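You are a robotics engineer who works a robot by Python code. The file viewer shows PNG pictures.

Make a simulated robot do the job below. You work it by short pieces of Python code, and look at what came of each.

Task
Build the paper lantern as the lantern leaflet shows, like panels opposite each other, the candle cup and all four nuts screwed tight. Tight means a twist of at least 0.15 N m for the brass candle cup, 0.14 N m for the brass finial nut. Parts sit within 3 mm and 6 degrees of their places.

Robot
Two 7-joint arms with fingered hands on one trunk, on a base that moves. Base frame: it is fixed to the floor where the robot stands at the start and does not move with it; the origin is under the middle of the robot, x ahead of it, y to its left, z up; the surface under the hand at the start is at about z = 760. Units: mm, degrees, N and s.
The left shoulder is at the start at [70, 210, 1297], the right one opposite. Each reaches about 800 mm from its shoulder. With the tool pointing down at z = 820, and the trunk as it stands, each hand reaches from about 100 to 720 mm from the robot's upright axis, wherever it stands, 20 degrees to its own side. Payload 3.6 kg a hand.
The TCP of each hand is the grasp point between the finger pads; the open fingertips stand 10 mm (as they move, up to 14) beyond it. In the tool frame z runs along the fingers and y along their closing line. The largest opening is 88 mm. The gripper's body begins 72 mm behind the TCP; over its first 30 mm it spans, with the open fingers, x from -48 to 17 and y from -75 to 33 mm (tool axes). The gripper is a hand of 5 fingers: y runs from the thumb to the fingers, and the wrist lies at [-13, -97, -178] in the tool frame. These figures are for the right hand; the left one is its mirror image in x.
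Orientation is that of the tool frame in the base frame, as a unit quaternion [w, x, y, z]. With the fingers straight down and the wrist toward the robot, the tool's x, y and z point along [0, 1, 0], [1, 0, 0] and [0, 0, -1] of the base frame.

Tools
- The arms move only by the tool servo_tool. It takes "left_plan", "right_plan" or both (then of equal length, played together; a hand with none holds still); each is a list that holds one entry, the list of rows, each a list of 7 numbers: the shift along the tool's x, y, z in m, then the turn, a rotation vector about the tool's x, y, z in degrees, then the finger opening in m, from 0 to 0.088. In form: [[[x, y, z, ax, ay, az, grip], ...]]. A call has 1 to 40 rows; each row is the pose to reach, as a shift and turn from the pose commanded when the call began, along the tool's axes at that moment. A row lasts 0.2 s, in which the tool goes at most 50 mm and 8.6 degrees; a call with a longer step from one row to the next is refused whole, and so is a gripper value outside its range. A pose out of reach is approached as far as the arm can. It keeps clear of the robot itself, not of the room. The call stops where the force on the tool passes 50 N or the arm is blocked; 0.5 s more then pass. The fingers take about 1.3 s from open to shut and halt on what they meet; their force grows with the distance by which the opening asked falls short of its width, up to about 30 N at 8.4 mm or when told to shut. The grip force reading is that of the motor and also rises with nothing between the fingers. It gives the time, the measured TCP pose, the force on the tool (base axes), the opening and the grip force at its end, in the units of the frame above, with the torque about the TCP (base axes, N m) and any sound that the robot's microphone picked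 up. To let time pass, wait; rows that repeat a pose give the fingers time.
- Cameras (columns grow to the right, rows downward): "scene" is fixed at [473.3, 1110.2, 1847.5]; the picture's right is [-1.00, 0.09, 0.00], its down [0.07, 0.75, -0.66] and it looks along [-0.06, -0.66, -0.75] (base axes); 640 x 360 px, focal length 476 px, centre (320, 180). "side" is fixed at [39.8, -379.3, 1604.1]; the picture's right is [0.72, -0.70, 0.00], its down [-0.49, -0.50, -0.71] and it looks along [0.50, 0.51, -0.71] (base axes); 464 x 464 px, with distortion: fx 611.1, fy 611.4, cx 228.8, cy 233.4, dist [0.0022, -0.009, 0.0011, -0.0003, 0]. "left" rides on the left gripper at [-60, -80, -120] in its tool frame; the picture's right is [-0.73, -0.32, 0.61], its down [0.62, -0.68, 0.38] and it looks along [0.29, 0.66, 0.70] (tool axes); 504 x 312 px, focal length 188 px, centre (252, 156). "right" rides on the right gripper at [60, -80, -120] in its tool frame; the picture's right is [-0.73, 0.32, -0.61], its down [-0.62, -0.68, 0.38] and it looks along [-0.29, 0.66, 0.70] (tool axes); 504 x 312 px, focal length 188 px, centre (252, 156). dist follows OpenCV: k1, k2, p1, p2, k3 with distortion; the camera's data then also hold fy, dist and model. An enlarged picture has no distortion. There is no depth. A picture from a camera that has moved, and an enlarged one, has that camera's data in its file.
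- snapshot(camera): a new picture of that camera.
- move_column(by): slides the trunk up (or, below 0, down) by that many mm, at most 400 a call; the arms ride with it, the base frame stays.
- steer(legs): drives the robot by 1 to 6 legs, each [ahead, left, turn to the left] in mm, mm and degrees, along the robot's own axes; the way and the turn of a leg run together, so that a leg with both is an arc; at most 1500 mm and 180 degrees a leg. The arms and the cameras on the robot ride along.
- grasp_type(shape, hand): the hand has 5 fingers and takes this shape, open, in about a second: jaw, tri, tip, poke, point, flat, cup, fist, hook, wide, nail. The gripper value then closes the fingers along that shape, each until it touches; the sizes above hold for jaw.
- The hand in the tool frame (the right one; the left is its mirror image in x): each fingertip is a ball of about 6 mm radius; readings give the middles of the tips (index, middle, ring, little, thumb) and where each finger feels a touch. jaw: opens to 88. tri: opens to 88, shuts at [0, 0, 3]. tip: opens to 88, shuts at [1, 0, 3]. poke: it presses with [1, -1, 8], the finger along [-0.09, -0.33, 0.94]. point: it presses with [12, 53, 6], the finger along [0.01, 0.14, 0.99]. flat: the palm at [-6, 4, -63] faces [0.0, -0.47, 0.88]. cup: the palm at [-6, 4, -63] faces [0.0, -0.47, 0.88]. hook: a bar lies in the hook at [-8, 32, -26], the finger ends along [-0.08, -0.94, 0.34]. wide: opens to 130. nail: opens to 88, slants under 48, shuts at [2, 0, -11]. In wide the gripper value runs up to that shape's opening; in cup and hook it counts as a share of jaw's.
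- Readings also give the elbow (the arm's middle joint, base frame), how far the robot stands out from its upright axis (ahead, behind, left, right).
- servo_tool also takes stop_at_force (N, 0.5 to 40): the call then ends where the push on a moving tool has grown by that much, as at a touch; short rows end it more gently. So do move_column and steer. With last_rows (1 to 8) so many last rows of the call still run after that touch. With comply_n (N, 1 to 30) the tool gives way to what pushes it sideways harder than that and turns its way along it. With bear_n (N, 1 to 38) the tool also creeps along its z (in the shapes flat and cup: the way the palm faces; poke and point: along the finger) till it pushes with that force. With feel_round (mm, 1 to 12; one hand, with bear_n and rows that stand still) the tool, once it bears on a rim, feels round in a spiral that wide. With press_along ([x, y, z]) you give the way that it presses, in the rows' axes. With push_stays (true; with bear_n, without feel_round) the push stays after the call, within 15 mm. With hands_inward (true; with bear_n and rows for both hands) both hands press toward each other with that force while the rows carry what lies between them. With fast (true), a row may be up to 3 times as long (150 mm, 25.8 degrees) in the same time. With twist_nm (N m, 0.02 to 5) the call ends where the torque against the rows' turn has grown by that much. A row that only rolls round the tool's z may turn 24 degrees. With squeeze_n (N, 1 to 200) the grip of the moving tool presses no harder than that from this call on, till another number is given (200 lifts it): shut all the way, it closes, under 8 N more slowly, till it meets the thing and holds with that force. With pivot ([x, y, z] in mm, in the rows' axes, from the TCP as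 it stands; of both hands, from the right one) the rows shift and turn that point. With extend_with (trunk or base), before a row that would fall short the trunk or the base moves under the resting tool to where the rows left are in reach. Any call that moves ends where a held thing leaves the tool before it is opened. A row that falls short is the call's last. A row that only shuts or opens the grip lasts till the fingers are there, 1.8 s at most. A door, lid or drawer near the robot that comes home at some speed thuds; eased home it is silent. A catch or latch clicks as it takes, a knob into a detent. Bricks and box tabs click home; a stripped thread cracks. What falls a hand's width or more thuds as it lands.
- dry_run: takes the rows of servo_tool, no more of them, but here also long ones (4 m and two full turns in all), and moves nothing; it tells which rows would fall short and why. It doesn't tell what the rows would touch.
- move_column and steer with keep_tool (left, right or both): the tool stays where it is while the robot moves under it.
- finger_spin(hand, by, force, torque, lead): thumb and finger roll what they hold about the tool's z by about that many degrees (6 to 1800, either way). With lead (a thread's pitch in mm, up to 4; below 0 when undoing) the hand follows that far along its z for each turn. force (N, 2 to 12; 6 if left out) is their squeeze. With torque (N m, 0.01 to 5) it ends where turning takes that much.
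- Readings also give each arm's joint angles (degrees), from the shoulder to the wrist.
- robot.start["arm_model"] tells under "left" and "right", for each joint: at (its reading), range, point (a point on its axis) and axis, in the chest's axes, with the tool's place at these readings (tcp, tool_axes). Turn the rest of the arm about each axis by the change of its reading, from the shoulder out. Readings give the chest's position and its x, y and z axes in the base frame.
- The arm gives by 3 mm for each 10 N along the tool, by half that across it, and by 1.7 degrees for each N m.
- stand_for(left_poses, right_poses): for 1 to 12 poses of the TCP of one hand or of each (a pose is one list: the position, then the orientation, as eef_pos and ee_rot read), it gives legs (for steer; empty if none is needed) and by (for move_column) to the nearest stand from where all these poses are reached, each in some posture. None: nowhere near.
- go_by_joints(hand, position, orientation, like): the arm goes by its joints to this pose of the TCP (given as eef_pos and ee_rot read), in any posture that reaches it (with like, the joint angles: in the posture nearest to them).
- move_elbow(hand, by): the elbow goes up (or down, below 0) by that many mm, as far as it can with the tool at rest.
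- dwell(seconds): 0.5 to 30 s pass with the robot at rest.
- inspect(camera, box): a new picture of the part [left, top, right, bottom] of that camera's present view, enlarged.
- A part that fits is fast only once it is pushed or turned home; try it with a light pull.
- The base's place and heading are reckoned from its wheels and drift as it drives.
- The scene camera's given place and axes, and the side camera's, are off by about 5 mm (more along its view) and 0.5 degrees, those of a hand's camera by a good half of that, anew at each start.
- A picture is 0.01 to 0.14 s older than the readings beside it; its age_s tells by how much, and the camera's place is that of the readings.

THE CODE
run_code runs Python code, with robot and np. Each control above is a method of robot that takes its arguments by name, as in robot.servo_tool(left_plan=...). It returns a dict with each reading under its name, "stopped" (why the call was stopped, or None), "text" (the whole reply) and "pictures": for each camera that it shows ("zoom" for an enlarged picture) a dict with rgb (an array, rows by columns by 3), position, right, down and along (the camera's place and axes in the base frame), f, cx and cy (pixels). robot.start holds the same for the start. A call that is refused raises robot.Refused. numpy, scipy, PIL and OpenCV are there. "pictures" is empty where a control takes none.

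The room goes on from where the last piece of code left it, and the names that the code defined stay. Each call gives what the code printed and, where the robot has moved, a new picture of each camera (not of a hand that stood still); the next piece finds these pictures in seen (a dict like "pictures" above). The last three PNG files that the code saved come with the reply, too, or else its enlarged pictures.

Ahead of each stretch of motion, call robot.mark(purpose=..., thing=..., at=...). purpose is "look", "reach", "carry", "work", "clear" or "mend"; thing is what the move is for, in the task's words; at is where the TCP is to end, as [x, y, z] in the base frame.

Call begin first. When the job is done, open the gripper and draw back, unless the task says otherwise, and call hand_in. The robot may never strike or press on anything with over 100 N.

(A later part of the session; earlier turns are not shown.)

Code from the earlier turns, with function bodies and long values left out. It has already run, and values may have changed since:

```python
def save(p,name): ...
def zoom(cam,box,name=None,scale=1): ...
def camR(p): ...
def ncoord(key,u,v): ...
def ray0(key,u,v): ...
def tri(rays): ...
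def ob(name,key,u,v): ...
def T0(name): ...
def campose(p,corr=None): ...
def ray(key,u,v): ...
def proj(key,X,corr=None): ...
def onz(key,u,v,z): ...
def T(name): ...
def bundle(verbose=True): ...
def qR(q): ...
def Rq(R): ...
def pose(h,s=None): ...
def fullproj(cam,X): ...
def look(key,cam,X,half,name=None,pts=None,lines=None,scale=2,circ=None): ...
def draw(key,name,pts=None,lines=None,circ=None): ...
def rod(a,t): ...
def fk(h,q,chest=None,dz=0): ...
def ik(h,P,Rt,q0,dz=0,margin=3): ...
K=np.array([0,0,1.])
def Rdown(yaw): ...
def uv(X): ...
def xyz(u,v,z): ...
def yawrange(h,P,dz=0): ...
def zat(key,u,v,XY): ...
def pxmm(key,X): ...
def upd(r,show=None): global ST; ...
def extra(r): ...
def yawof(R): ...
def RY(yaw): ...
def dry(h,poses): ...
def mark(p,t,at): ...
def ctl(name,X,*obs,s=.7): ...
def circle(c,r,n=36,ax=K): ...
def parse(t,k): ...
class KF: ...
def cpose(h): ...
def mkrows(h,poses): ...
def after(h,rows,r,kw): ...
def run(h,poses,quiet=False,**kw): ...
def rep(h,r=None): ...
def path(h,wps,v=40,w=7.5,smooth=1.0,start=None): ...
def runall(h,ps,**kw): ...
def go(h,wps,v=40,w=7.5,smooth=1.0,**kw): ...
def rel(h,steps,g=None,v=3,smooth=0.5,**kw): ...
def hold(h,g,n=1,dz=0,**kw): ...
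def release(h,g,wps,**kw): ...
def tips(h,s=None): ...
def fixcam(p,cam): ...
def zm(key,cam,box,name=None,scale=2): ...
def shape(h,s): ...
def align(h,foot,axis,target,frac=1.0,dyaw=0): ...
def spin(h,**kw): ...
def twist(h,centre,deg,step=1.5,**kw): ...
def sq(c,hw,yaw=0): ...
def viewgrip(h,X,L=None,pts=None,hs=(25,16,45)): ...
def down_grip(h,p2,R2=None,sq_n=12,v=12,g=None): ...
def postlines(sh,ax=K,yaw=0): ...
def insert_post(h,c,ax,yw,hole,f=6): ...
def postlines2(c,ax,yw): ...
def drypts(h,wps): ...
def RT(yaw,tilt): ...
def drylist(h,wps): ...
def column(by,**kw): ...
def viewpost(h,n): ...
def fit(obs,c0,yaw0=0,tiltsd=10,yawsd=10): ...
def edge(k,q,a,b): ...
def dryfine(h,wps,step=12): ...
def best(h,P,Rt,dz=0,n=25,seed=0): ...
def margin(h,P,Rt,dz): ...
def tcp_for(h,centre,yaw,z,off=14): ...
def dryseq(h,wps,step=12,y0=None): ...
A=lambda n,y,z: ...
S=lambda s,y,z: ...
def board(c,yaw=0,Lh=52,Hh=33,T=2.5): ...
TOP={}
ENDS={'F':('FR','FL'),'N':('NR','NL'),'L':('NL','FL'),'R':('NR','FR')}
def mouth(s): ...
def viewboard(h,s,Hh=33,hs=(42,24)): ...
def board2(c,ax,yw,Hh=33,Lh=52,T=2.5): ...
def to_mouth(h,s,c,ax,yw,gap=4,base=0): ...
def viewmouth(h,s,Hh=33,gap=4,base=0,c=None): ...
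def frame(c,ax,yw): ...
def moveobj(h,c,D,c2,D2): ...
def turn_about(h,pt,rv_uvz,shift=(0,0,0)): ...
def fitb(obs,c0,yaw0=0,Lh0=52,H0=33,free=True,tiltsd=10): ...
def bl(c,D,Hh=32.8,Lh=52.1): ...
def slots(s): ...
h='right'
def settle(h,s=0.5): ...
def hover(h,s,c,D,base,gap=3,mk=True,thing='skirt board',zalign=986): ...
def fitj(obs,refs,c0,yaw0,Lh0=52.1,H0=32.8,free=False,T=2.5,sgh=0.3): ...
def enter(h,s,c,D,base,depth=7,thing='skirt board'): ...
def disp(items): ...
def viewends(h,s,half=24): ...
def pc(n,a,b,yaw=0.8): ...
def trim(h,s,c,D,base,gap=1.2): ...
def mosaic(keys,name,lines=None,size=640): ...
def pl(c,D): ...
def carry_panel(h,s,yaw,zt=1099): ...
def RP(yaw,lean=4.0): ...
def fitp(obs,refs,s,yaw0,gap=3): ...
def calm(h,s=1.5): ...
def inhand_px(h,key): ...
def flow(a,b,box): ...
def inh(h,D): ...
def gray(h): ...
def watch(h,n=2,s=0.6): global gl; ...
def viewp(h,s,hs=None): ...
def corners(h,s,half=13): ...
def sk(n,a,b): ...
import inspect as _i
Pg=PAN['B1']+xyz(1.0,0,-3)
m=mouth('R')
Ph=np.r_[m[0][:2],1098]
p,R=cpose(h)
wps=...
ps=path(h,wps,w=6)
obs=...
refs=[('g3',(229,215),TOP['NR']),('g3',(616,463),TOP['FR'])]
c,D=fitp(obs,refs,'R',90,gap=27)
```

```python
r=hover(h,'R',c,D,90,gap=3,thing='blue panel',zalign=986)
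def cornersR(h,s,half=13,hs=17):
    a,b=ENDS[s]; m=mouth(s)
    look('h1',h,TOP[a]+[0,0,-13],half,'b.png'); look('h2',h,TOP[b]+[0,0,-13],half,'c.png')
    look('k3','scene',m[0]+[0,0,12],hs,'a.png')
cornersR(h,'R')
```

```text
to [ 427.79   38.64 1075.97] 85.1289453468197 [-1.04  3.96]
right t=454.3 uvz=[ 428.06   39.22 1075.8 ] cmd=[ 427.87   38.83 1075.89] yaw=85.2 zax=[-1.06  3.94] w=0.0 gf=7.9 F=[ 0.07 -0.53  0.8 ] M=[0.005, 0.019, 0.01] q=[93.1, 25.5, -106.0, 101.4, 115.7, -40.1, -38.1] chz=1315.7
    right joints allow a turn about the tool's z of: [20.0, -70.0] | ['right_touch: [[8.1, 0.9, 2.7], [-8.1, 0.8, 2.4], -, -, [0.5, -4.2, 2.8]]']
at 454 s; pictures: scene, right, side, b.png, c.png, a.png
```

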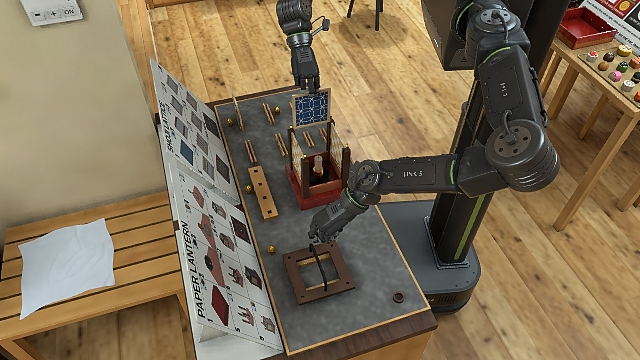

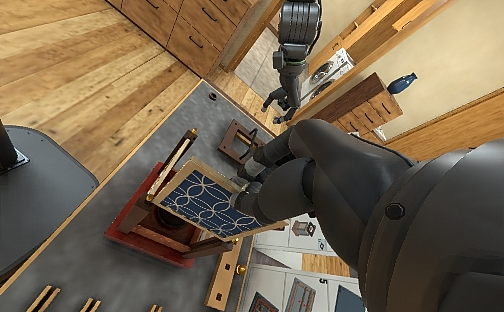

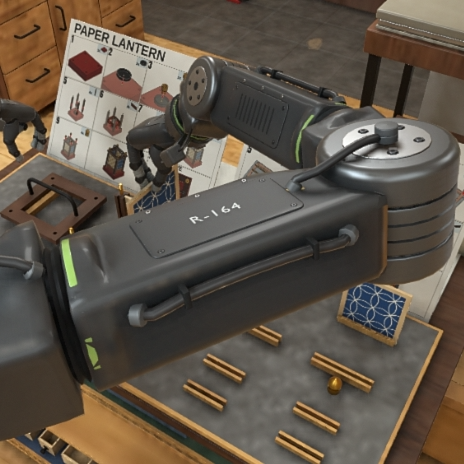

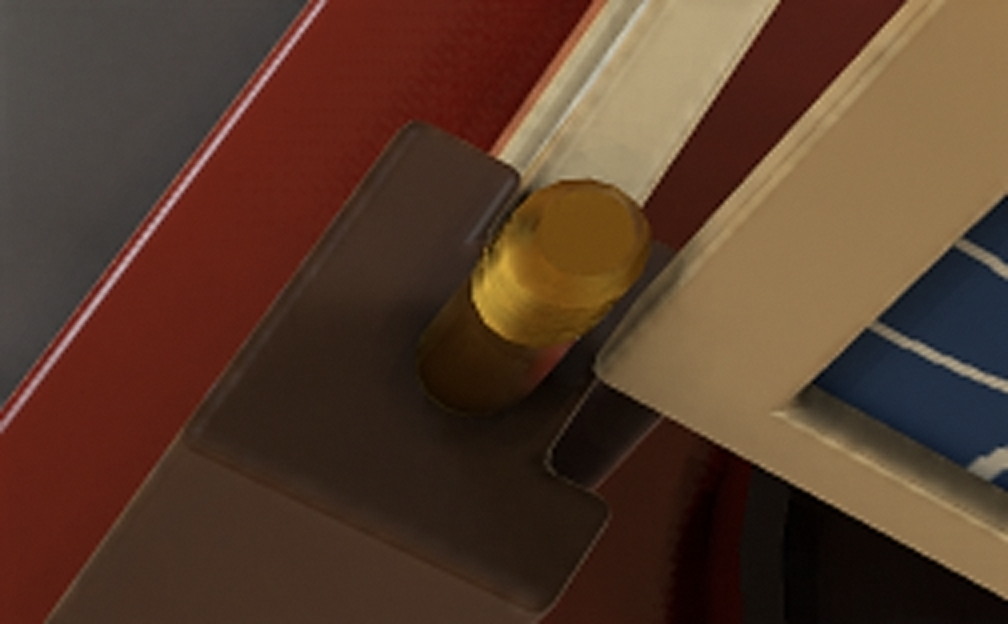

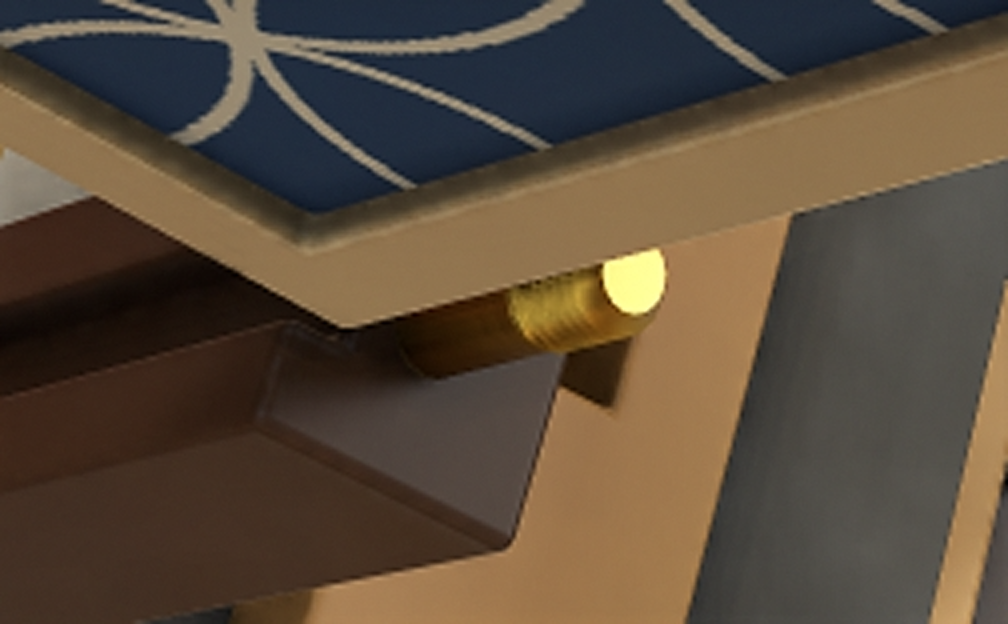

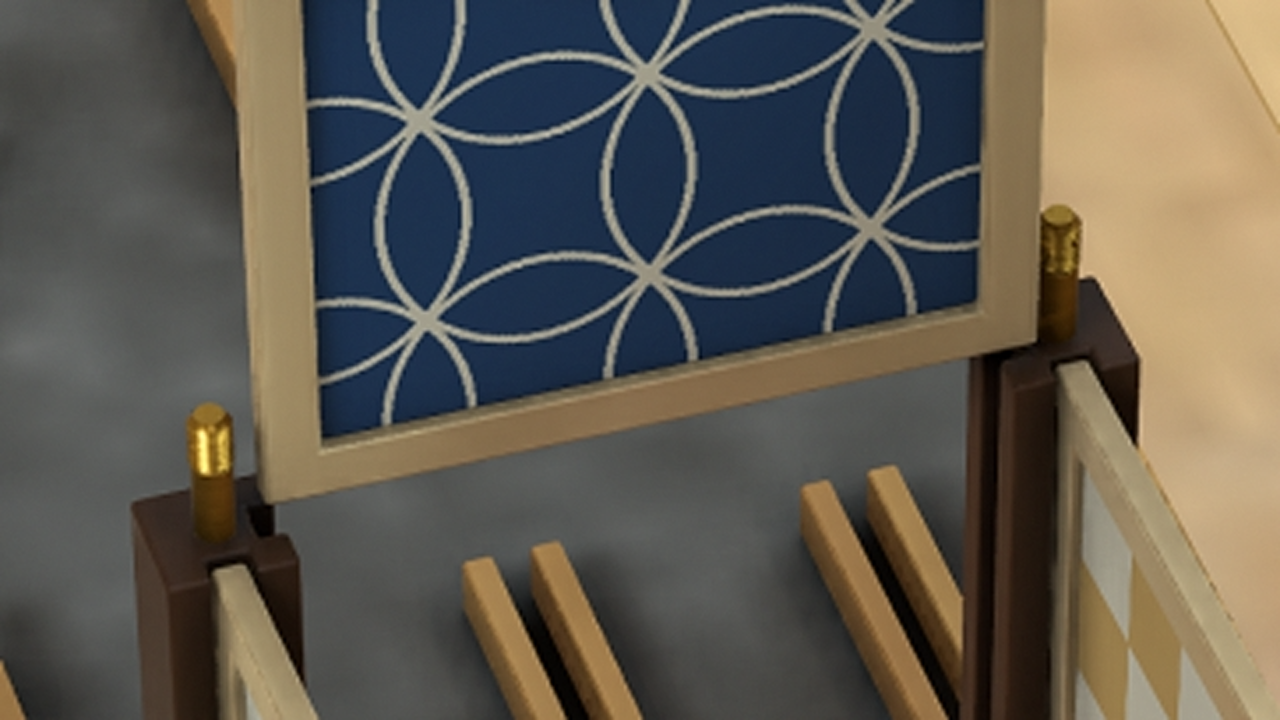

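```python
obs=[('h1',(592,376),(-1,1,0)),('h1',(1008,600),(-1,1,0),(-1,-1,0)),
('h2',(347,330),(-1,-1,0)),('h2',(0,148),(-1,1,0),(-1,-1,0)),('h2',(1008,158),(-1,-1,0),(-1,-1,1)),
('k3',(270,504),(1,-1,0)),('k3',(1036,342),(1,1,0)),('k3',(1047,0),(1,1,0),(1,1,1))]
refs=[('h1',(183,438),pc('NR',-8.6,-8.6)),('h1',(412,118),pc('NR',-8.6,8.6)),('h1',(541,618),pc('NR',8.6,-8.6)),('h1',(588,228),TOP['NR']),
('h2',(509,550),pc('FR',8.6,-8.6)),('h2',(256,423),pc('FR',-8.6,-8.6)),('h2',(634,280),TOP['FR'])]
c,D=fitp(obs,refs,'R',90,gap=3); inh(h,D)
```

```text
fit [428.05  39.38 964.36] lean [ 0.02 -0.51] yaw 88.9 Lh,H [ 51.82 113.3 ] cam [-1.39 -1.66 -0.75  0.01 -0.41  0.15] sd [0.15 0.15 0.23 0.55 0.24 0.17 0.05 0.05] res [0.2 0.  0.4 0.2 0.  0.3 0.1 0.1 0.1 0.1 0.5 0.3 0.2 0.4 0.2]
 ends [376.24  40.33 964.39] [479.86  38.43 964.33]
want ends [481.09  39.55] [377.51  37.85]
in hand [ 3.37 -1.21 -3.73]
at 454 s; pictures: none, as the robot has not moved
```

```python
p2,R2=turn_about(h,c,(0,0,2.0),(1.25,-0.68,-1.3))
mark('carry','blue panel',p2-[0,0,7])
r=go(h,[(p2,R2,0,1.5),(p2-[0,0,0.7],None,0,0.7),(p2-[0,0,7],None,0,2.5)],w=1.2,smooth=0.4)
cornersR(h,'R')
```

```text
right t=456.0 uvz=[ 428.88   38.39 1069.5 ] cmd=[ 429.07   38.18 1068.09] yaw=87.2 zax=[-1.14  3.92] w=0.0 gf=7.7 F=[1.43 0.37 1.5 ] M=[-0.017, 0.015, 0.04] q=[91.3, 25.4, -105.0, 100.1, 116.3, -41.4, -41.6] chz=1315.7
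    right joints allow a turn about the tool's z of: [20.0, -70.0] | ['right_touch: [[7.9, -0.1, 2.8], [-6.5, 1.1, 3.3], -, -, [1.5, -4.3, 3.3]]']
at 456 s; pictures: scene, right, side, b.png, c.png, a.png
```

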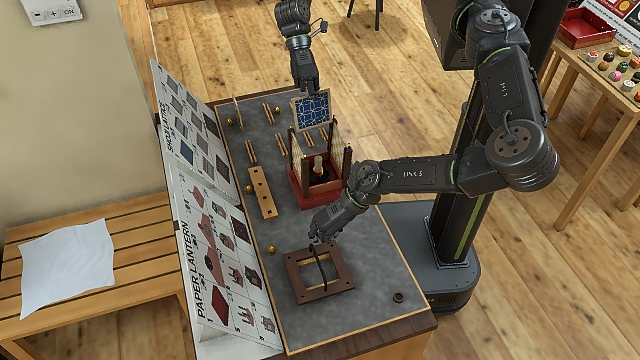

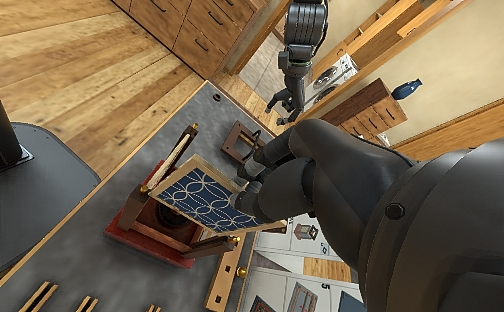

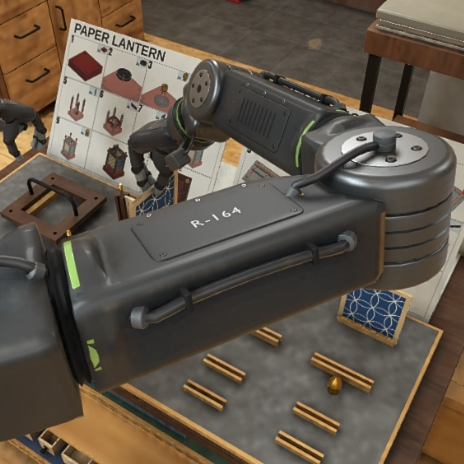

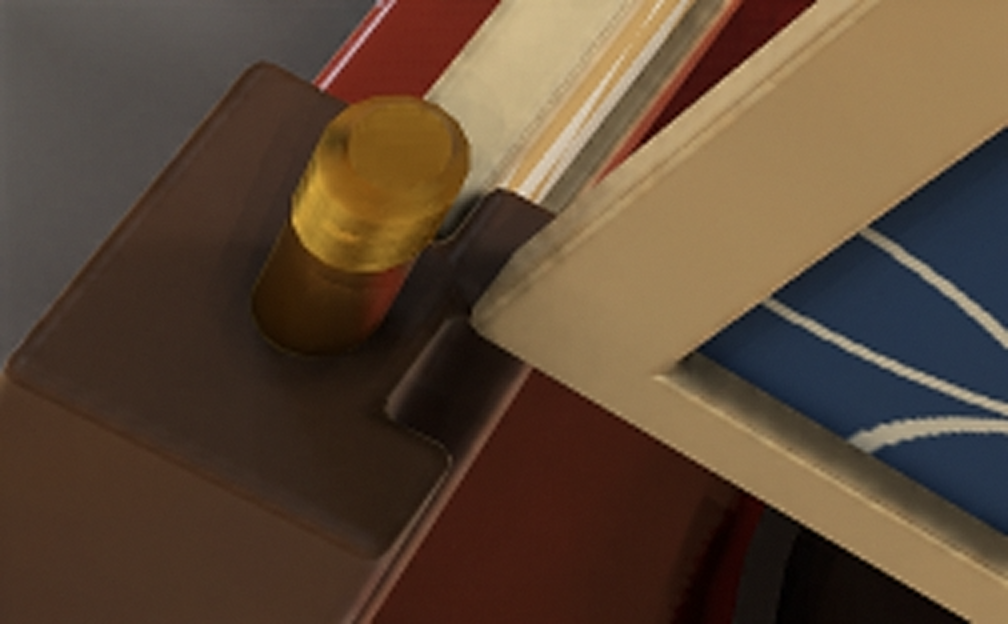

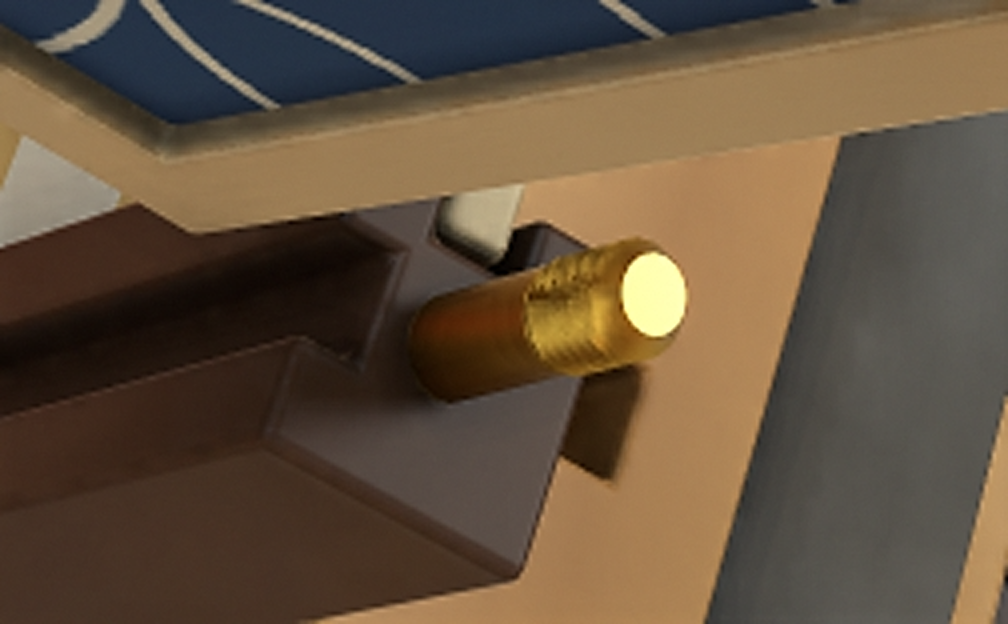

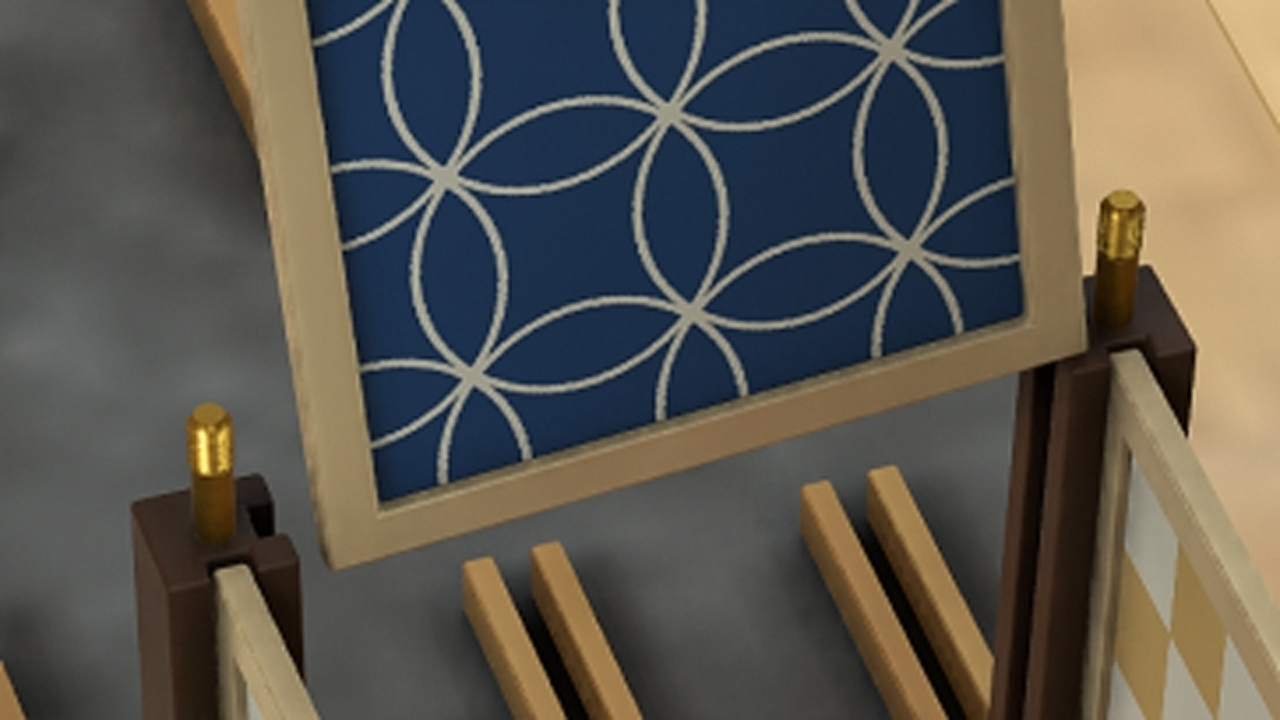

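```python
p,R=cpose(h)
mark('mend','blue panel',p+[0,0,10])
r=rel(h,[(0,0,5,1.5),(1.5,0,10,2.5)])
calm(h,0.8)
cornersR(h,'R')
```

```text
right t=458.1 uvz=[ 429.27   38.3  1077.5 ] cmd=[ 430.28   38.2  1077.96] yaw=87.2 zax=[-1.14  3.93] w=0.0 gf=7.8 F=[-0.19  0.05 -0.8 ] M=[0.024, 0.015, 0.0] q=[92.7, 25.4, -104.8, 100.2, 117.4, -42.0, -41.3] chz=1312.7
    right joints allow a turn about the tool's z of: [20.0, -70.0] | ['right_touch: [[8.7, 0.7, 2.3], [-7.5, 0.1, 3.1], -, -, [1.0, -3.8, 2.5]]']
  calm [8.4, 3.6, 4.2] [-6.9, 6.2, 3.6] [0.2, -8.5, 2.6]
at 459 s; pictures: scene, right, side, b.png, c.png, a.png
```

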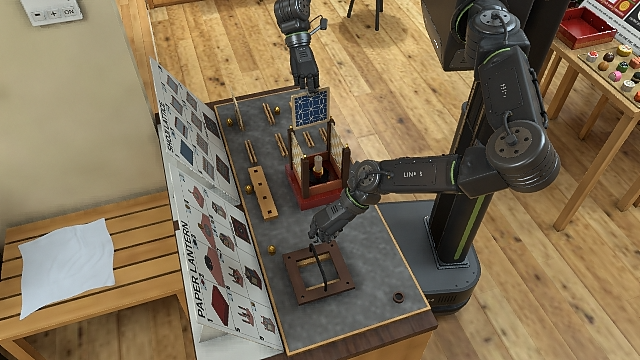

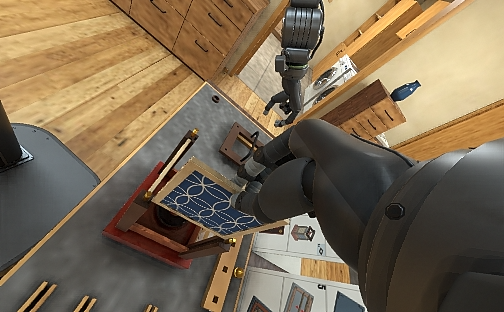

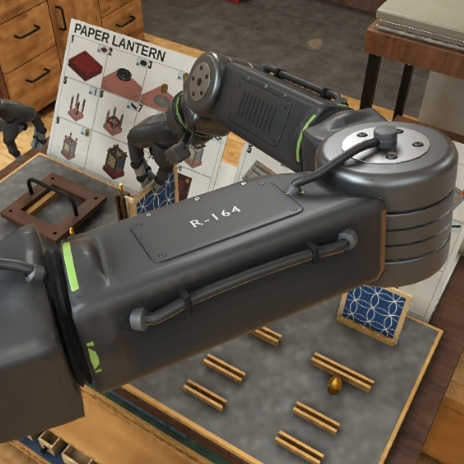

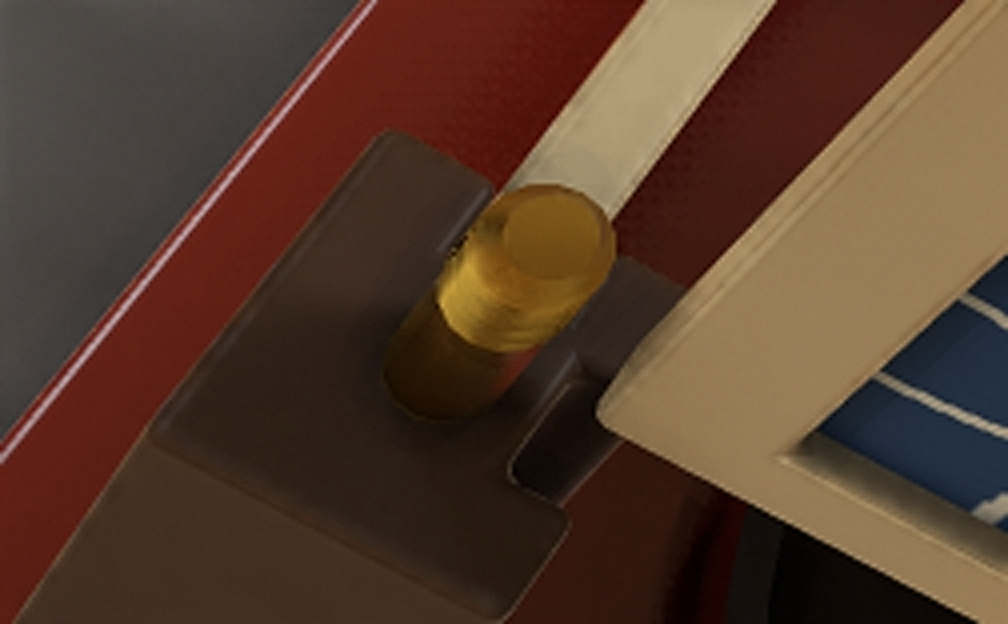

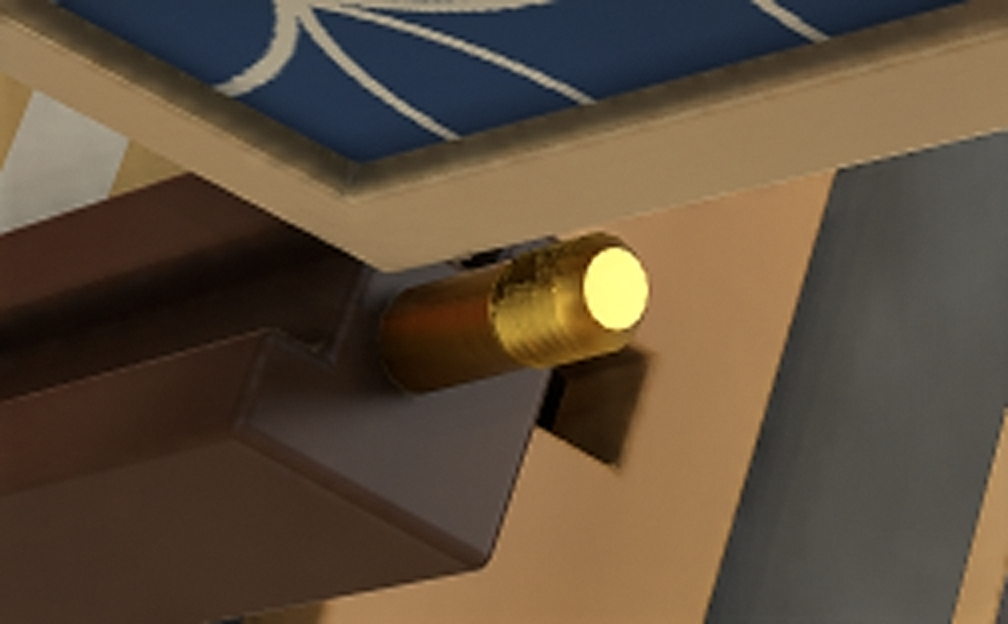

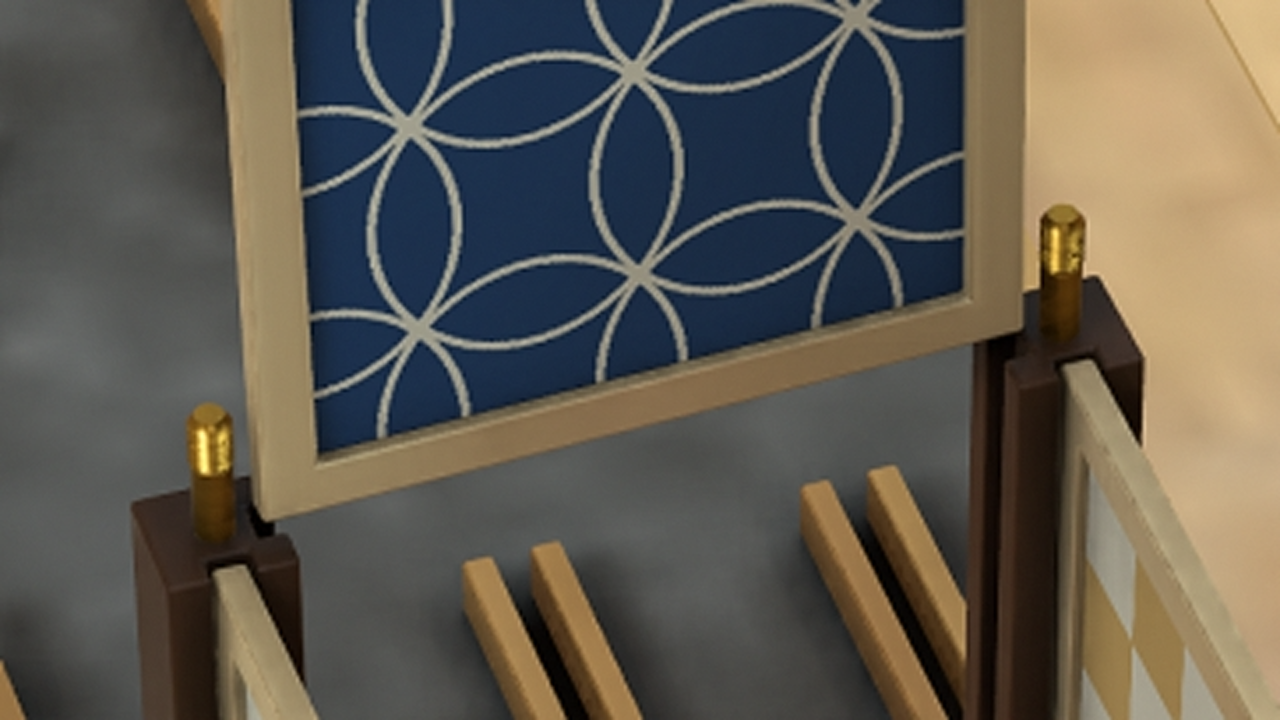

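```python
obs=[('h1',(594,417),(-1,1,0)),('h1',(980,622),(-1,1,0),(-1,-1,0)),
('h2',(382,274),(-1,-1,0)),('h2',(0,67),(-1,1,0),(-1,-1,0)),('h2',(1008,127),(-1,-1,0),(-1,-1,1)),
('k3',(268,521),(1,-1,0)),('k3',(1023,329),(1,1,0)),('k3',(1028,0),(1,1,0),(1,1,1))]
dn=xyz(-0.4,0,0)
refs=[('h1',(148,438),pc('NR',-8.6,-8.6)+dn),('h1',(388,126),pc('NR',-8.6,8.6)+dn),('h1',(502,624),pc('NR',8.6,-8.6)+dn),('h1',(553,235),TOP['NR']+dn),
('h2',(486,570),pc('FR',8.6,-8.6)),('h2',(233,431),pc('FR',-8.6,-8.6)),('h2',(616,288),TOP['FR'])]
c,D=fitp(obs,refs,'R',90,gap=3); inh(h,D)
```

```text
fit [429.54  40.96 965.72] lean [ 0.52 -1.67] yaw 91.7 Lh,H [ 51.82 113.3 ] cam [-1.5  -1.24 -0.62 -0.08 -0.5   0.08] sd [0.15 0.15 0.23 0.55 0.23 0.17 0.05 0.05] res [0.2 0.  0.2 0.2 0.1 0.2 0.1 0.2 0.2 0.2 0.4 0.2 0.2 0.3 0.2]
 ends [377.75  39.38 966.15] [481.33  42.55 965.3 ]
want ends [481.09  39.55] [377.51  37.85]
in hand [ 2.27 -0.64 -4.46]
at 459 s; pictures: none, as the robot has not moved
```

```python
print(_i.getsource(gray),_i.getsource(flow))
gl=gray(h)
calm(h,0.8)
im=gray(h); print(flow(gl,im,(90,100,170,180)),flow(gl,im,(170,190,250,270)))
cornersR(h,'R')
```

```text
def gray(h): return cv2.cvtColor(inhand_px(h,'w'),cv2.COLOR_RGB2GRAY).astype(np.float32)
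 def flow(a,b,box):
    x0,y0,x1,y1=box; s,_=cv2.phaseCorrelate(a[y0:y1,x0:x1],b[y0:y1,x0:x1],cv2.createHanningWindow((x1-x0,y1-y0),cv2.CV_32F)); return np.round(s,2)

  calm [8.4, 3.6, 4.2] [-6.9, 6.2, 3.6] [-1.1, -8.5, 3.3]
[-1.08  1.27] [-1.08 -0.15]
at 460 s; pictures: scene, side, b.png, c.png, a.png
```

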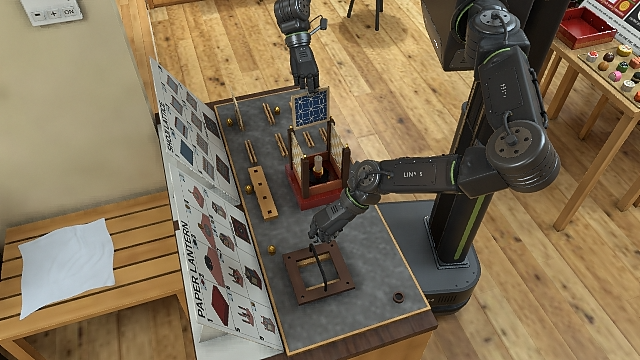

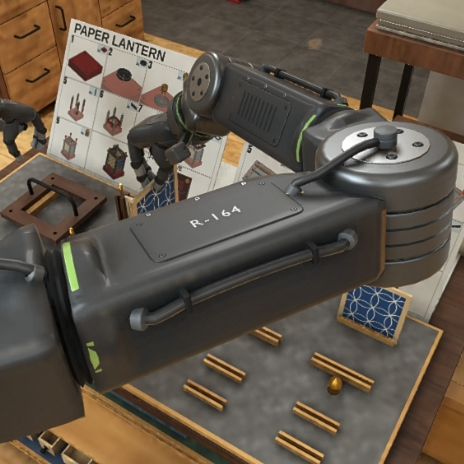

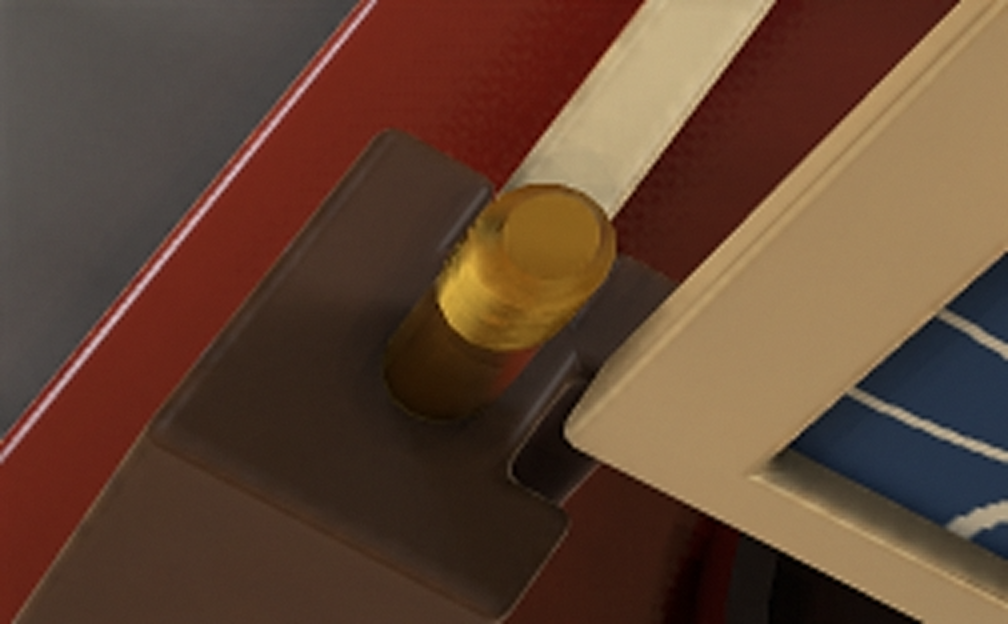

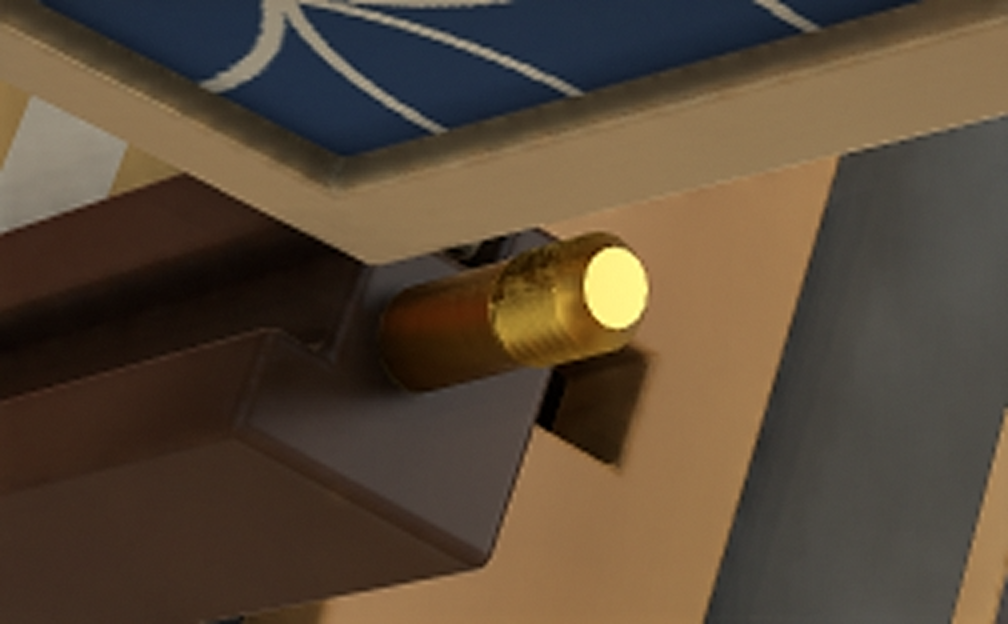

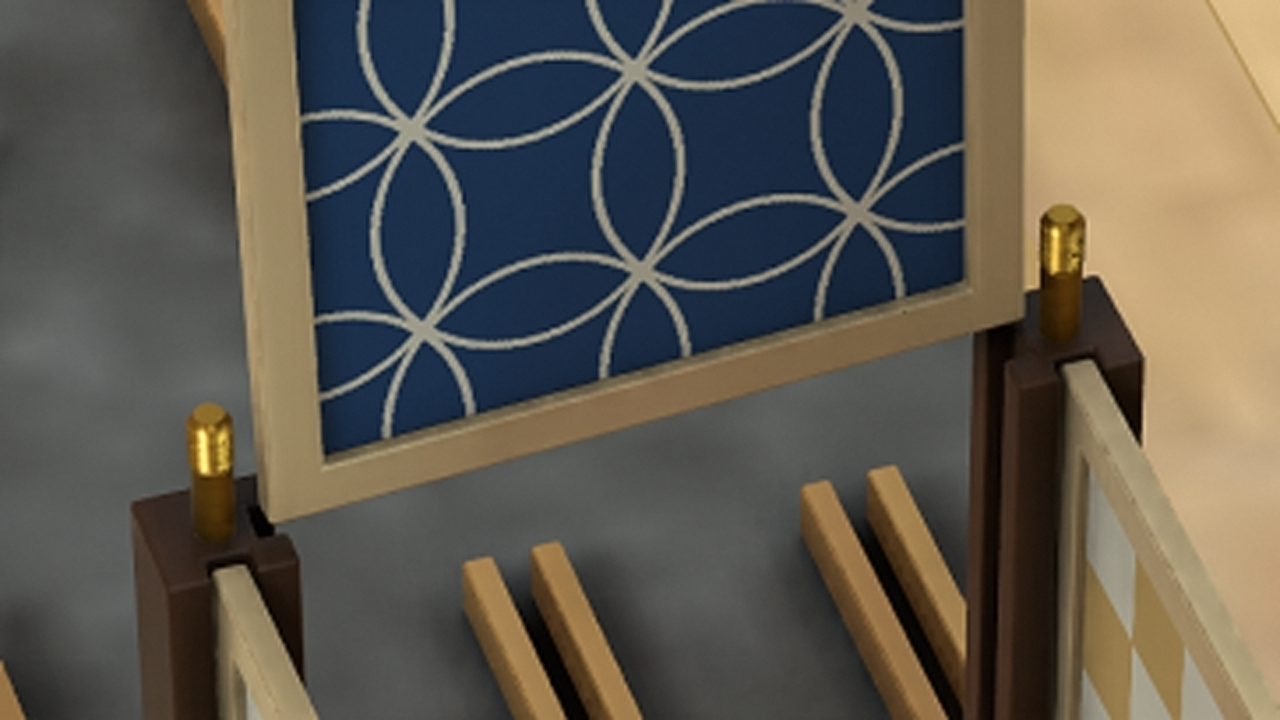

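```python
obs=[('h1',(562,440),(-1,1,0)),('h1',(920,622),(-1,1,0),(-1,-1,0)),
('h2',(371,267),(-1,-1,0)),('h2',(0,70),(-1,1,0),(-1,-1,0)),('h2',(1008,115),(-1,-1,0),(-1,-1,1)),
('k3',(274,524),(1,-1,0)),('k3',(1023,318),(1,1,0)),('k3',(1027,0),(1,1,0),(1,1,1))]
c,D=fitp(obs,refs,'R',90,gap=3); inh(h,D)
m=mouth('R'); Dt=frame(None,K,m[1]+90)
Dt=frame(None,K,m[1]+90+0.4)
p2,R2=moveobj(h,c,D,m[0]+xyz(-0.2,0,1.5),Dt); p,R=cpose(h)
print(uv(p2)-uv(p),yawof(R2),np.degrees(uv(R2[:,2])[:2]))
```

```text
fit [428.91  40.24 965.65] lean [ 0.89 -1.4 ] yaw 92.8 Lh,H [ 51.82 113.3 ] cam [-1.46 -1.37 -0.53 -0.04 -0.5   0.09] sd [0.15 0.15 0.23 0.54 0.23 0.17 0.05 0.05] res [0.2 0.1 0.3 0.3 0.1 0.3 0.2 0.3 0.2 0.2 0.4 0.2 0.2 0.3 0.2]
 ends [377.16  37.68 966.39] [480.66  42.8  964.9 ]
want ends [481.09  39.55] [377.51  37.85]
in hand [ 2.55 -0.25 -5.51]
[-1.54  1.21 -3.18] 85.82213706502034 [-0.19  2.55]
at 460 s; pictures: none, as the robot has not moved
```

```python
mark('mend','blue panel',p2)
r=go(h,[(p2,R2,0,1.5)],w=0.8,smooth=0.5)
cornersR(h,'R')
```

```text
right t=460.9 uvz=[ 429.15   39.46 1074.5 ] cmd=[ 428.6    39.45 1074.68] yaw=85.8 zax=[-0.19  2.53] w=0.0 gf=7.6 F=[-0.17  0.56 -0.1 ] M=[0.012, 0.049, -0.02] q=[94.2, 24.8, -106.7, 101.6, 114.5, -40.1, -37.2] chz=1312.8
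    right joints allow a turn about the tool's z of: [20.0, -70.0] | ['right_touch: [[7.6, 0.5, 3.2], [-6.6, 1.8, 2.8], -, -, [0.0, -3.8, 2.5]]']
at 461 s; pictures: scene, side, b.png, c.png, a.png
```

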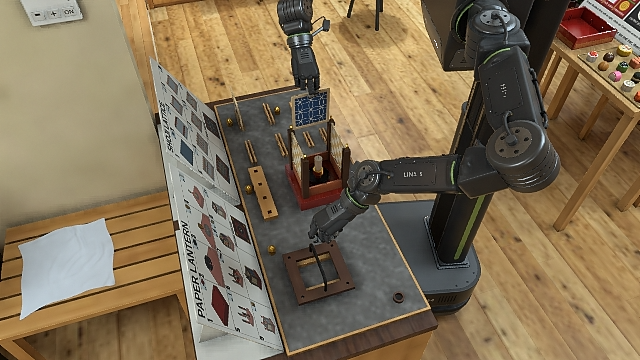

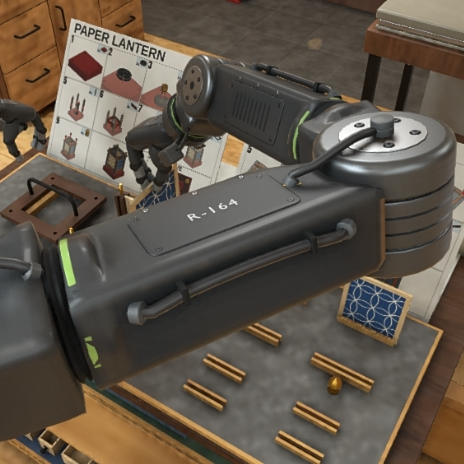

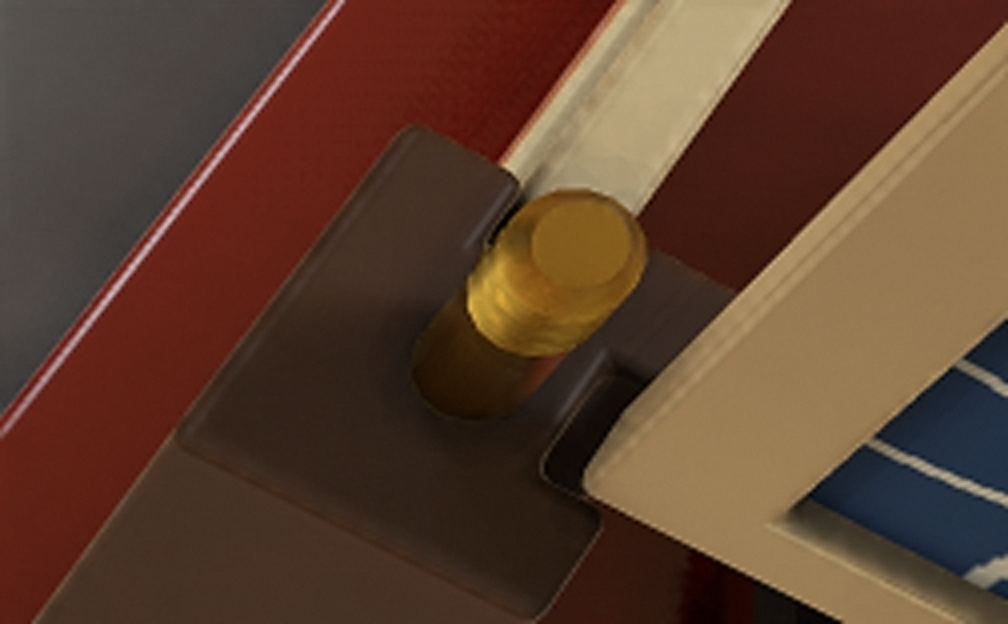

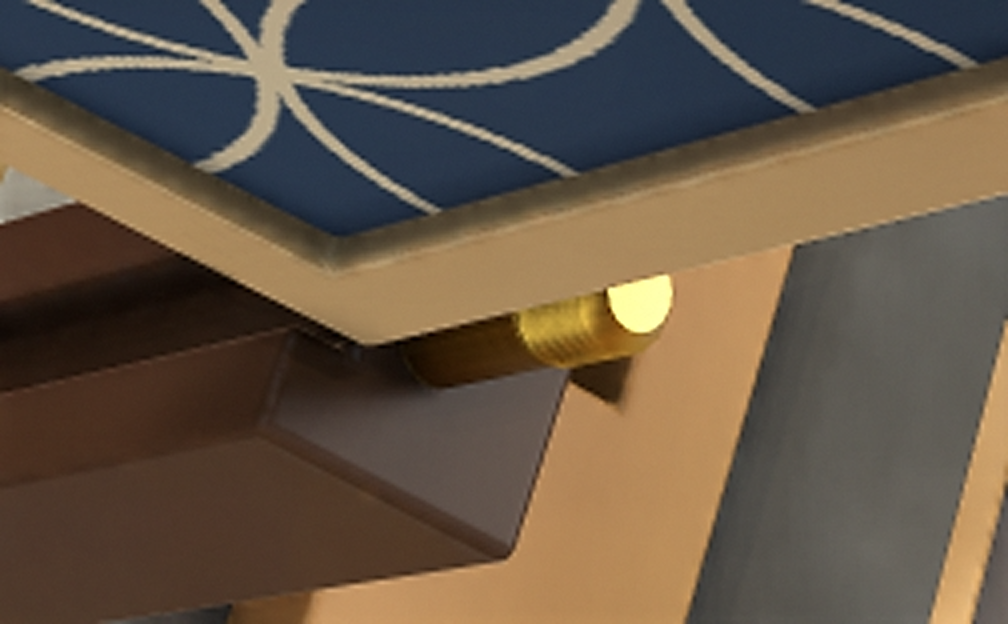

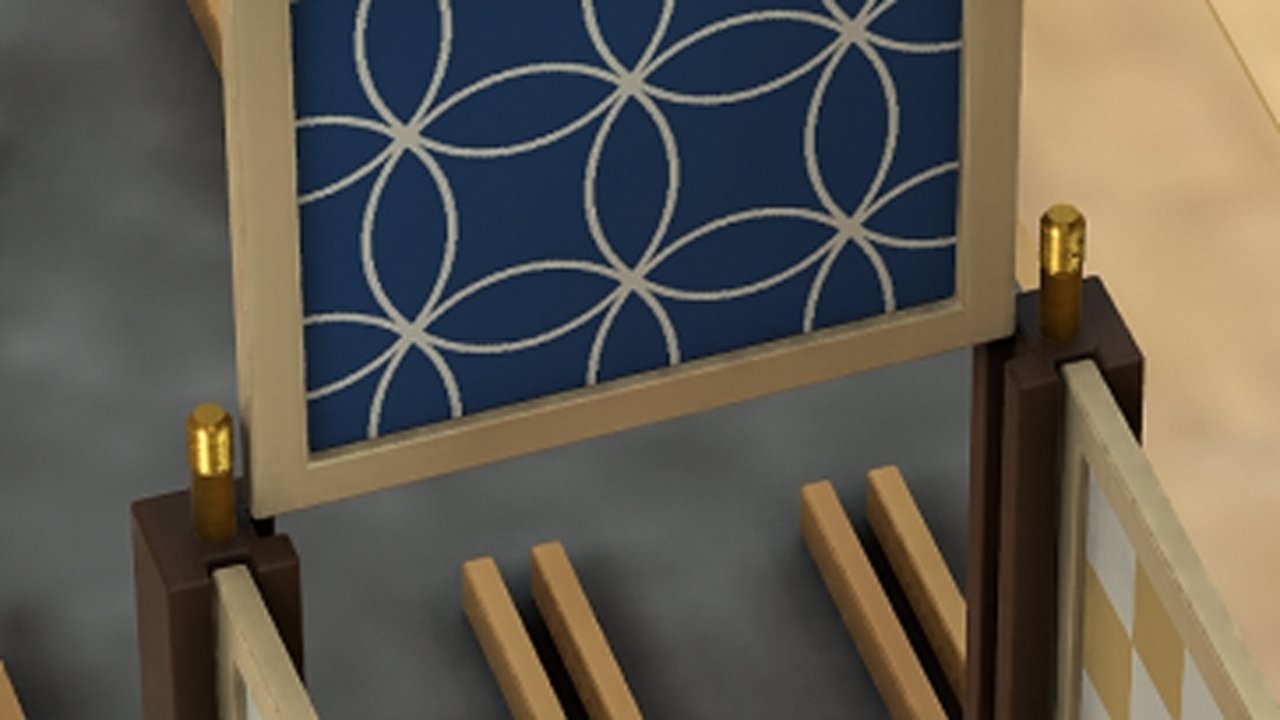

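```python
obs=[('h1',(581,492),(-1,1,0)),('h1',(843,622),(-1,1,0),(-1,-1,0)),
('h2',(368,347),(-1,-1,0)),('h2',(0,163),(-1,1,0),(-1,-1,0)),('h2',(1008,192),(-1,-1,0),(-1,-1,1)),
('k3',(257,519),(1,-1,0)),('k3',(1015,337),(1,1,0)),('k3',(1023,0),(1,1,0),(1,1,1))]
refs=[('h1',(175,437),pc('NR',-8.6,-8.6)+dn),('h1',(412,122),pc('NR',-8.6,8.6)+dn),('h1',(536,622),pc('NR',8.6,-8.6)+dn),('h1',(581,243),TOP['NR']+dn),
('h2',(510,558),pc('FR',8.6,-8.6)),('h2',(259,430),pc('FR',-8.6,-8.6)),('h2',(640,294),TOP['FR'])]
c,D=fitp(obs,refs,'R',90,gap=2); inh(h,D)
```

```text
fit [430.01  37.77 962.68] lean [0.07 0.25] yaw 91.3 Lh,H [ 51.82 113.3 ] cam [-0.74 -0.93 -0.65  0.   -0.34  0.06] sd [0.15 0.15 0.24 0.54 0.23 0.17 0.05 0.05] res [0.1 0.  0.3 0.1 0.  0.1 0.3 0.  0.1 0.1 0.3 0.1 0.1 0.2 0.1]
 ends [378.21  36.61 962.75] [481.82  38.94 962.61]
want ends [481.09  39.55] [377.51  37.85]
in hand [ 2.78 -0.19 -5.44]
at 461 s; pictures: none, as the robot has not moved
```

```python
p,R=cpose(h)
mark('carry','blue panel',p-[0,0,6])
d=xyz(-0.7,0.9,0)
r=run(h,[(p+d+[0,0,-0.5],R,0),(p+d+[0,0,-3],R,0),(p+d+[0,0,-6],R,0)])
cornersR(h,'R')
```

```text
right t=462.1 uvz=[ 428.58   41.35 1067.7 ] cmd=[ 427.99   40.48 1068.55] yaw=85.8 zax=[-0.18  2.52] w=0.0 gf=8.5 F=[0.46 0.2  0.7 ] M=[-0.007, 0.012, -0.01] q=[95.2, 24.1, -108.8, 101.4, 115.9, -38.3, -38.1] chz=1312.8
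    right joints allow a turn about the tool's z of: [10.0, -80.0] | ['right_touch: [[8.3, -0.1, 3.1], [-7.0, 1.4, 3.3], -, -, [-0.5, -4.1, 3.3]]']
at 462 s; pictures: scene, right, side, b.png, c.png, a.png
```

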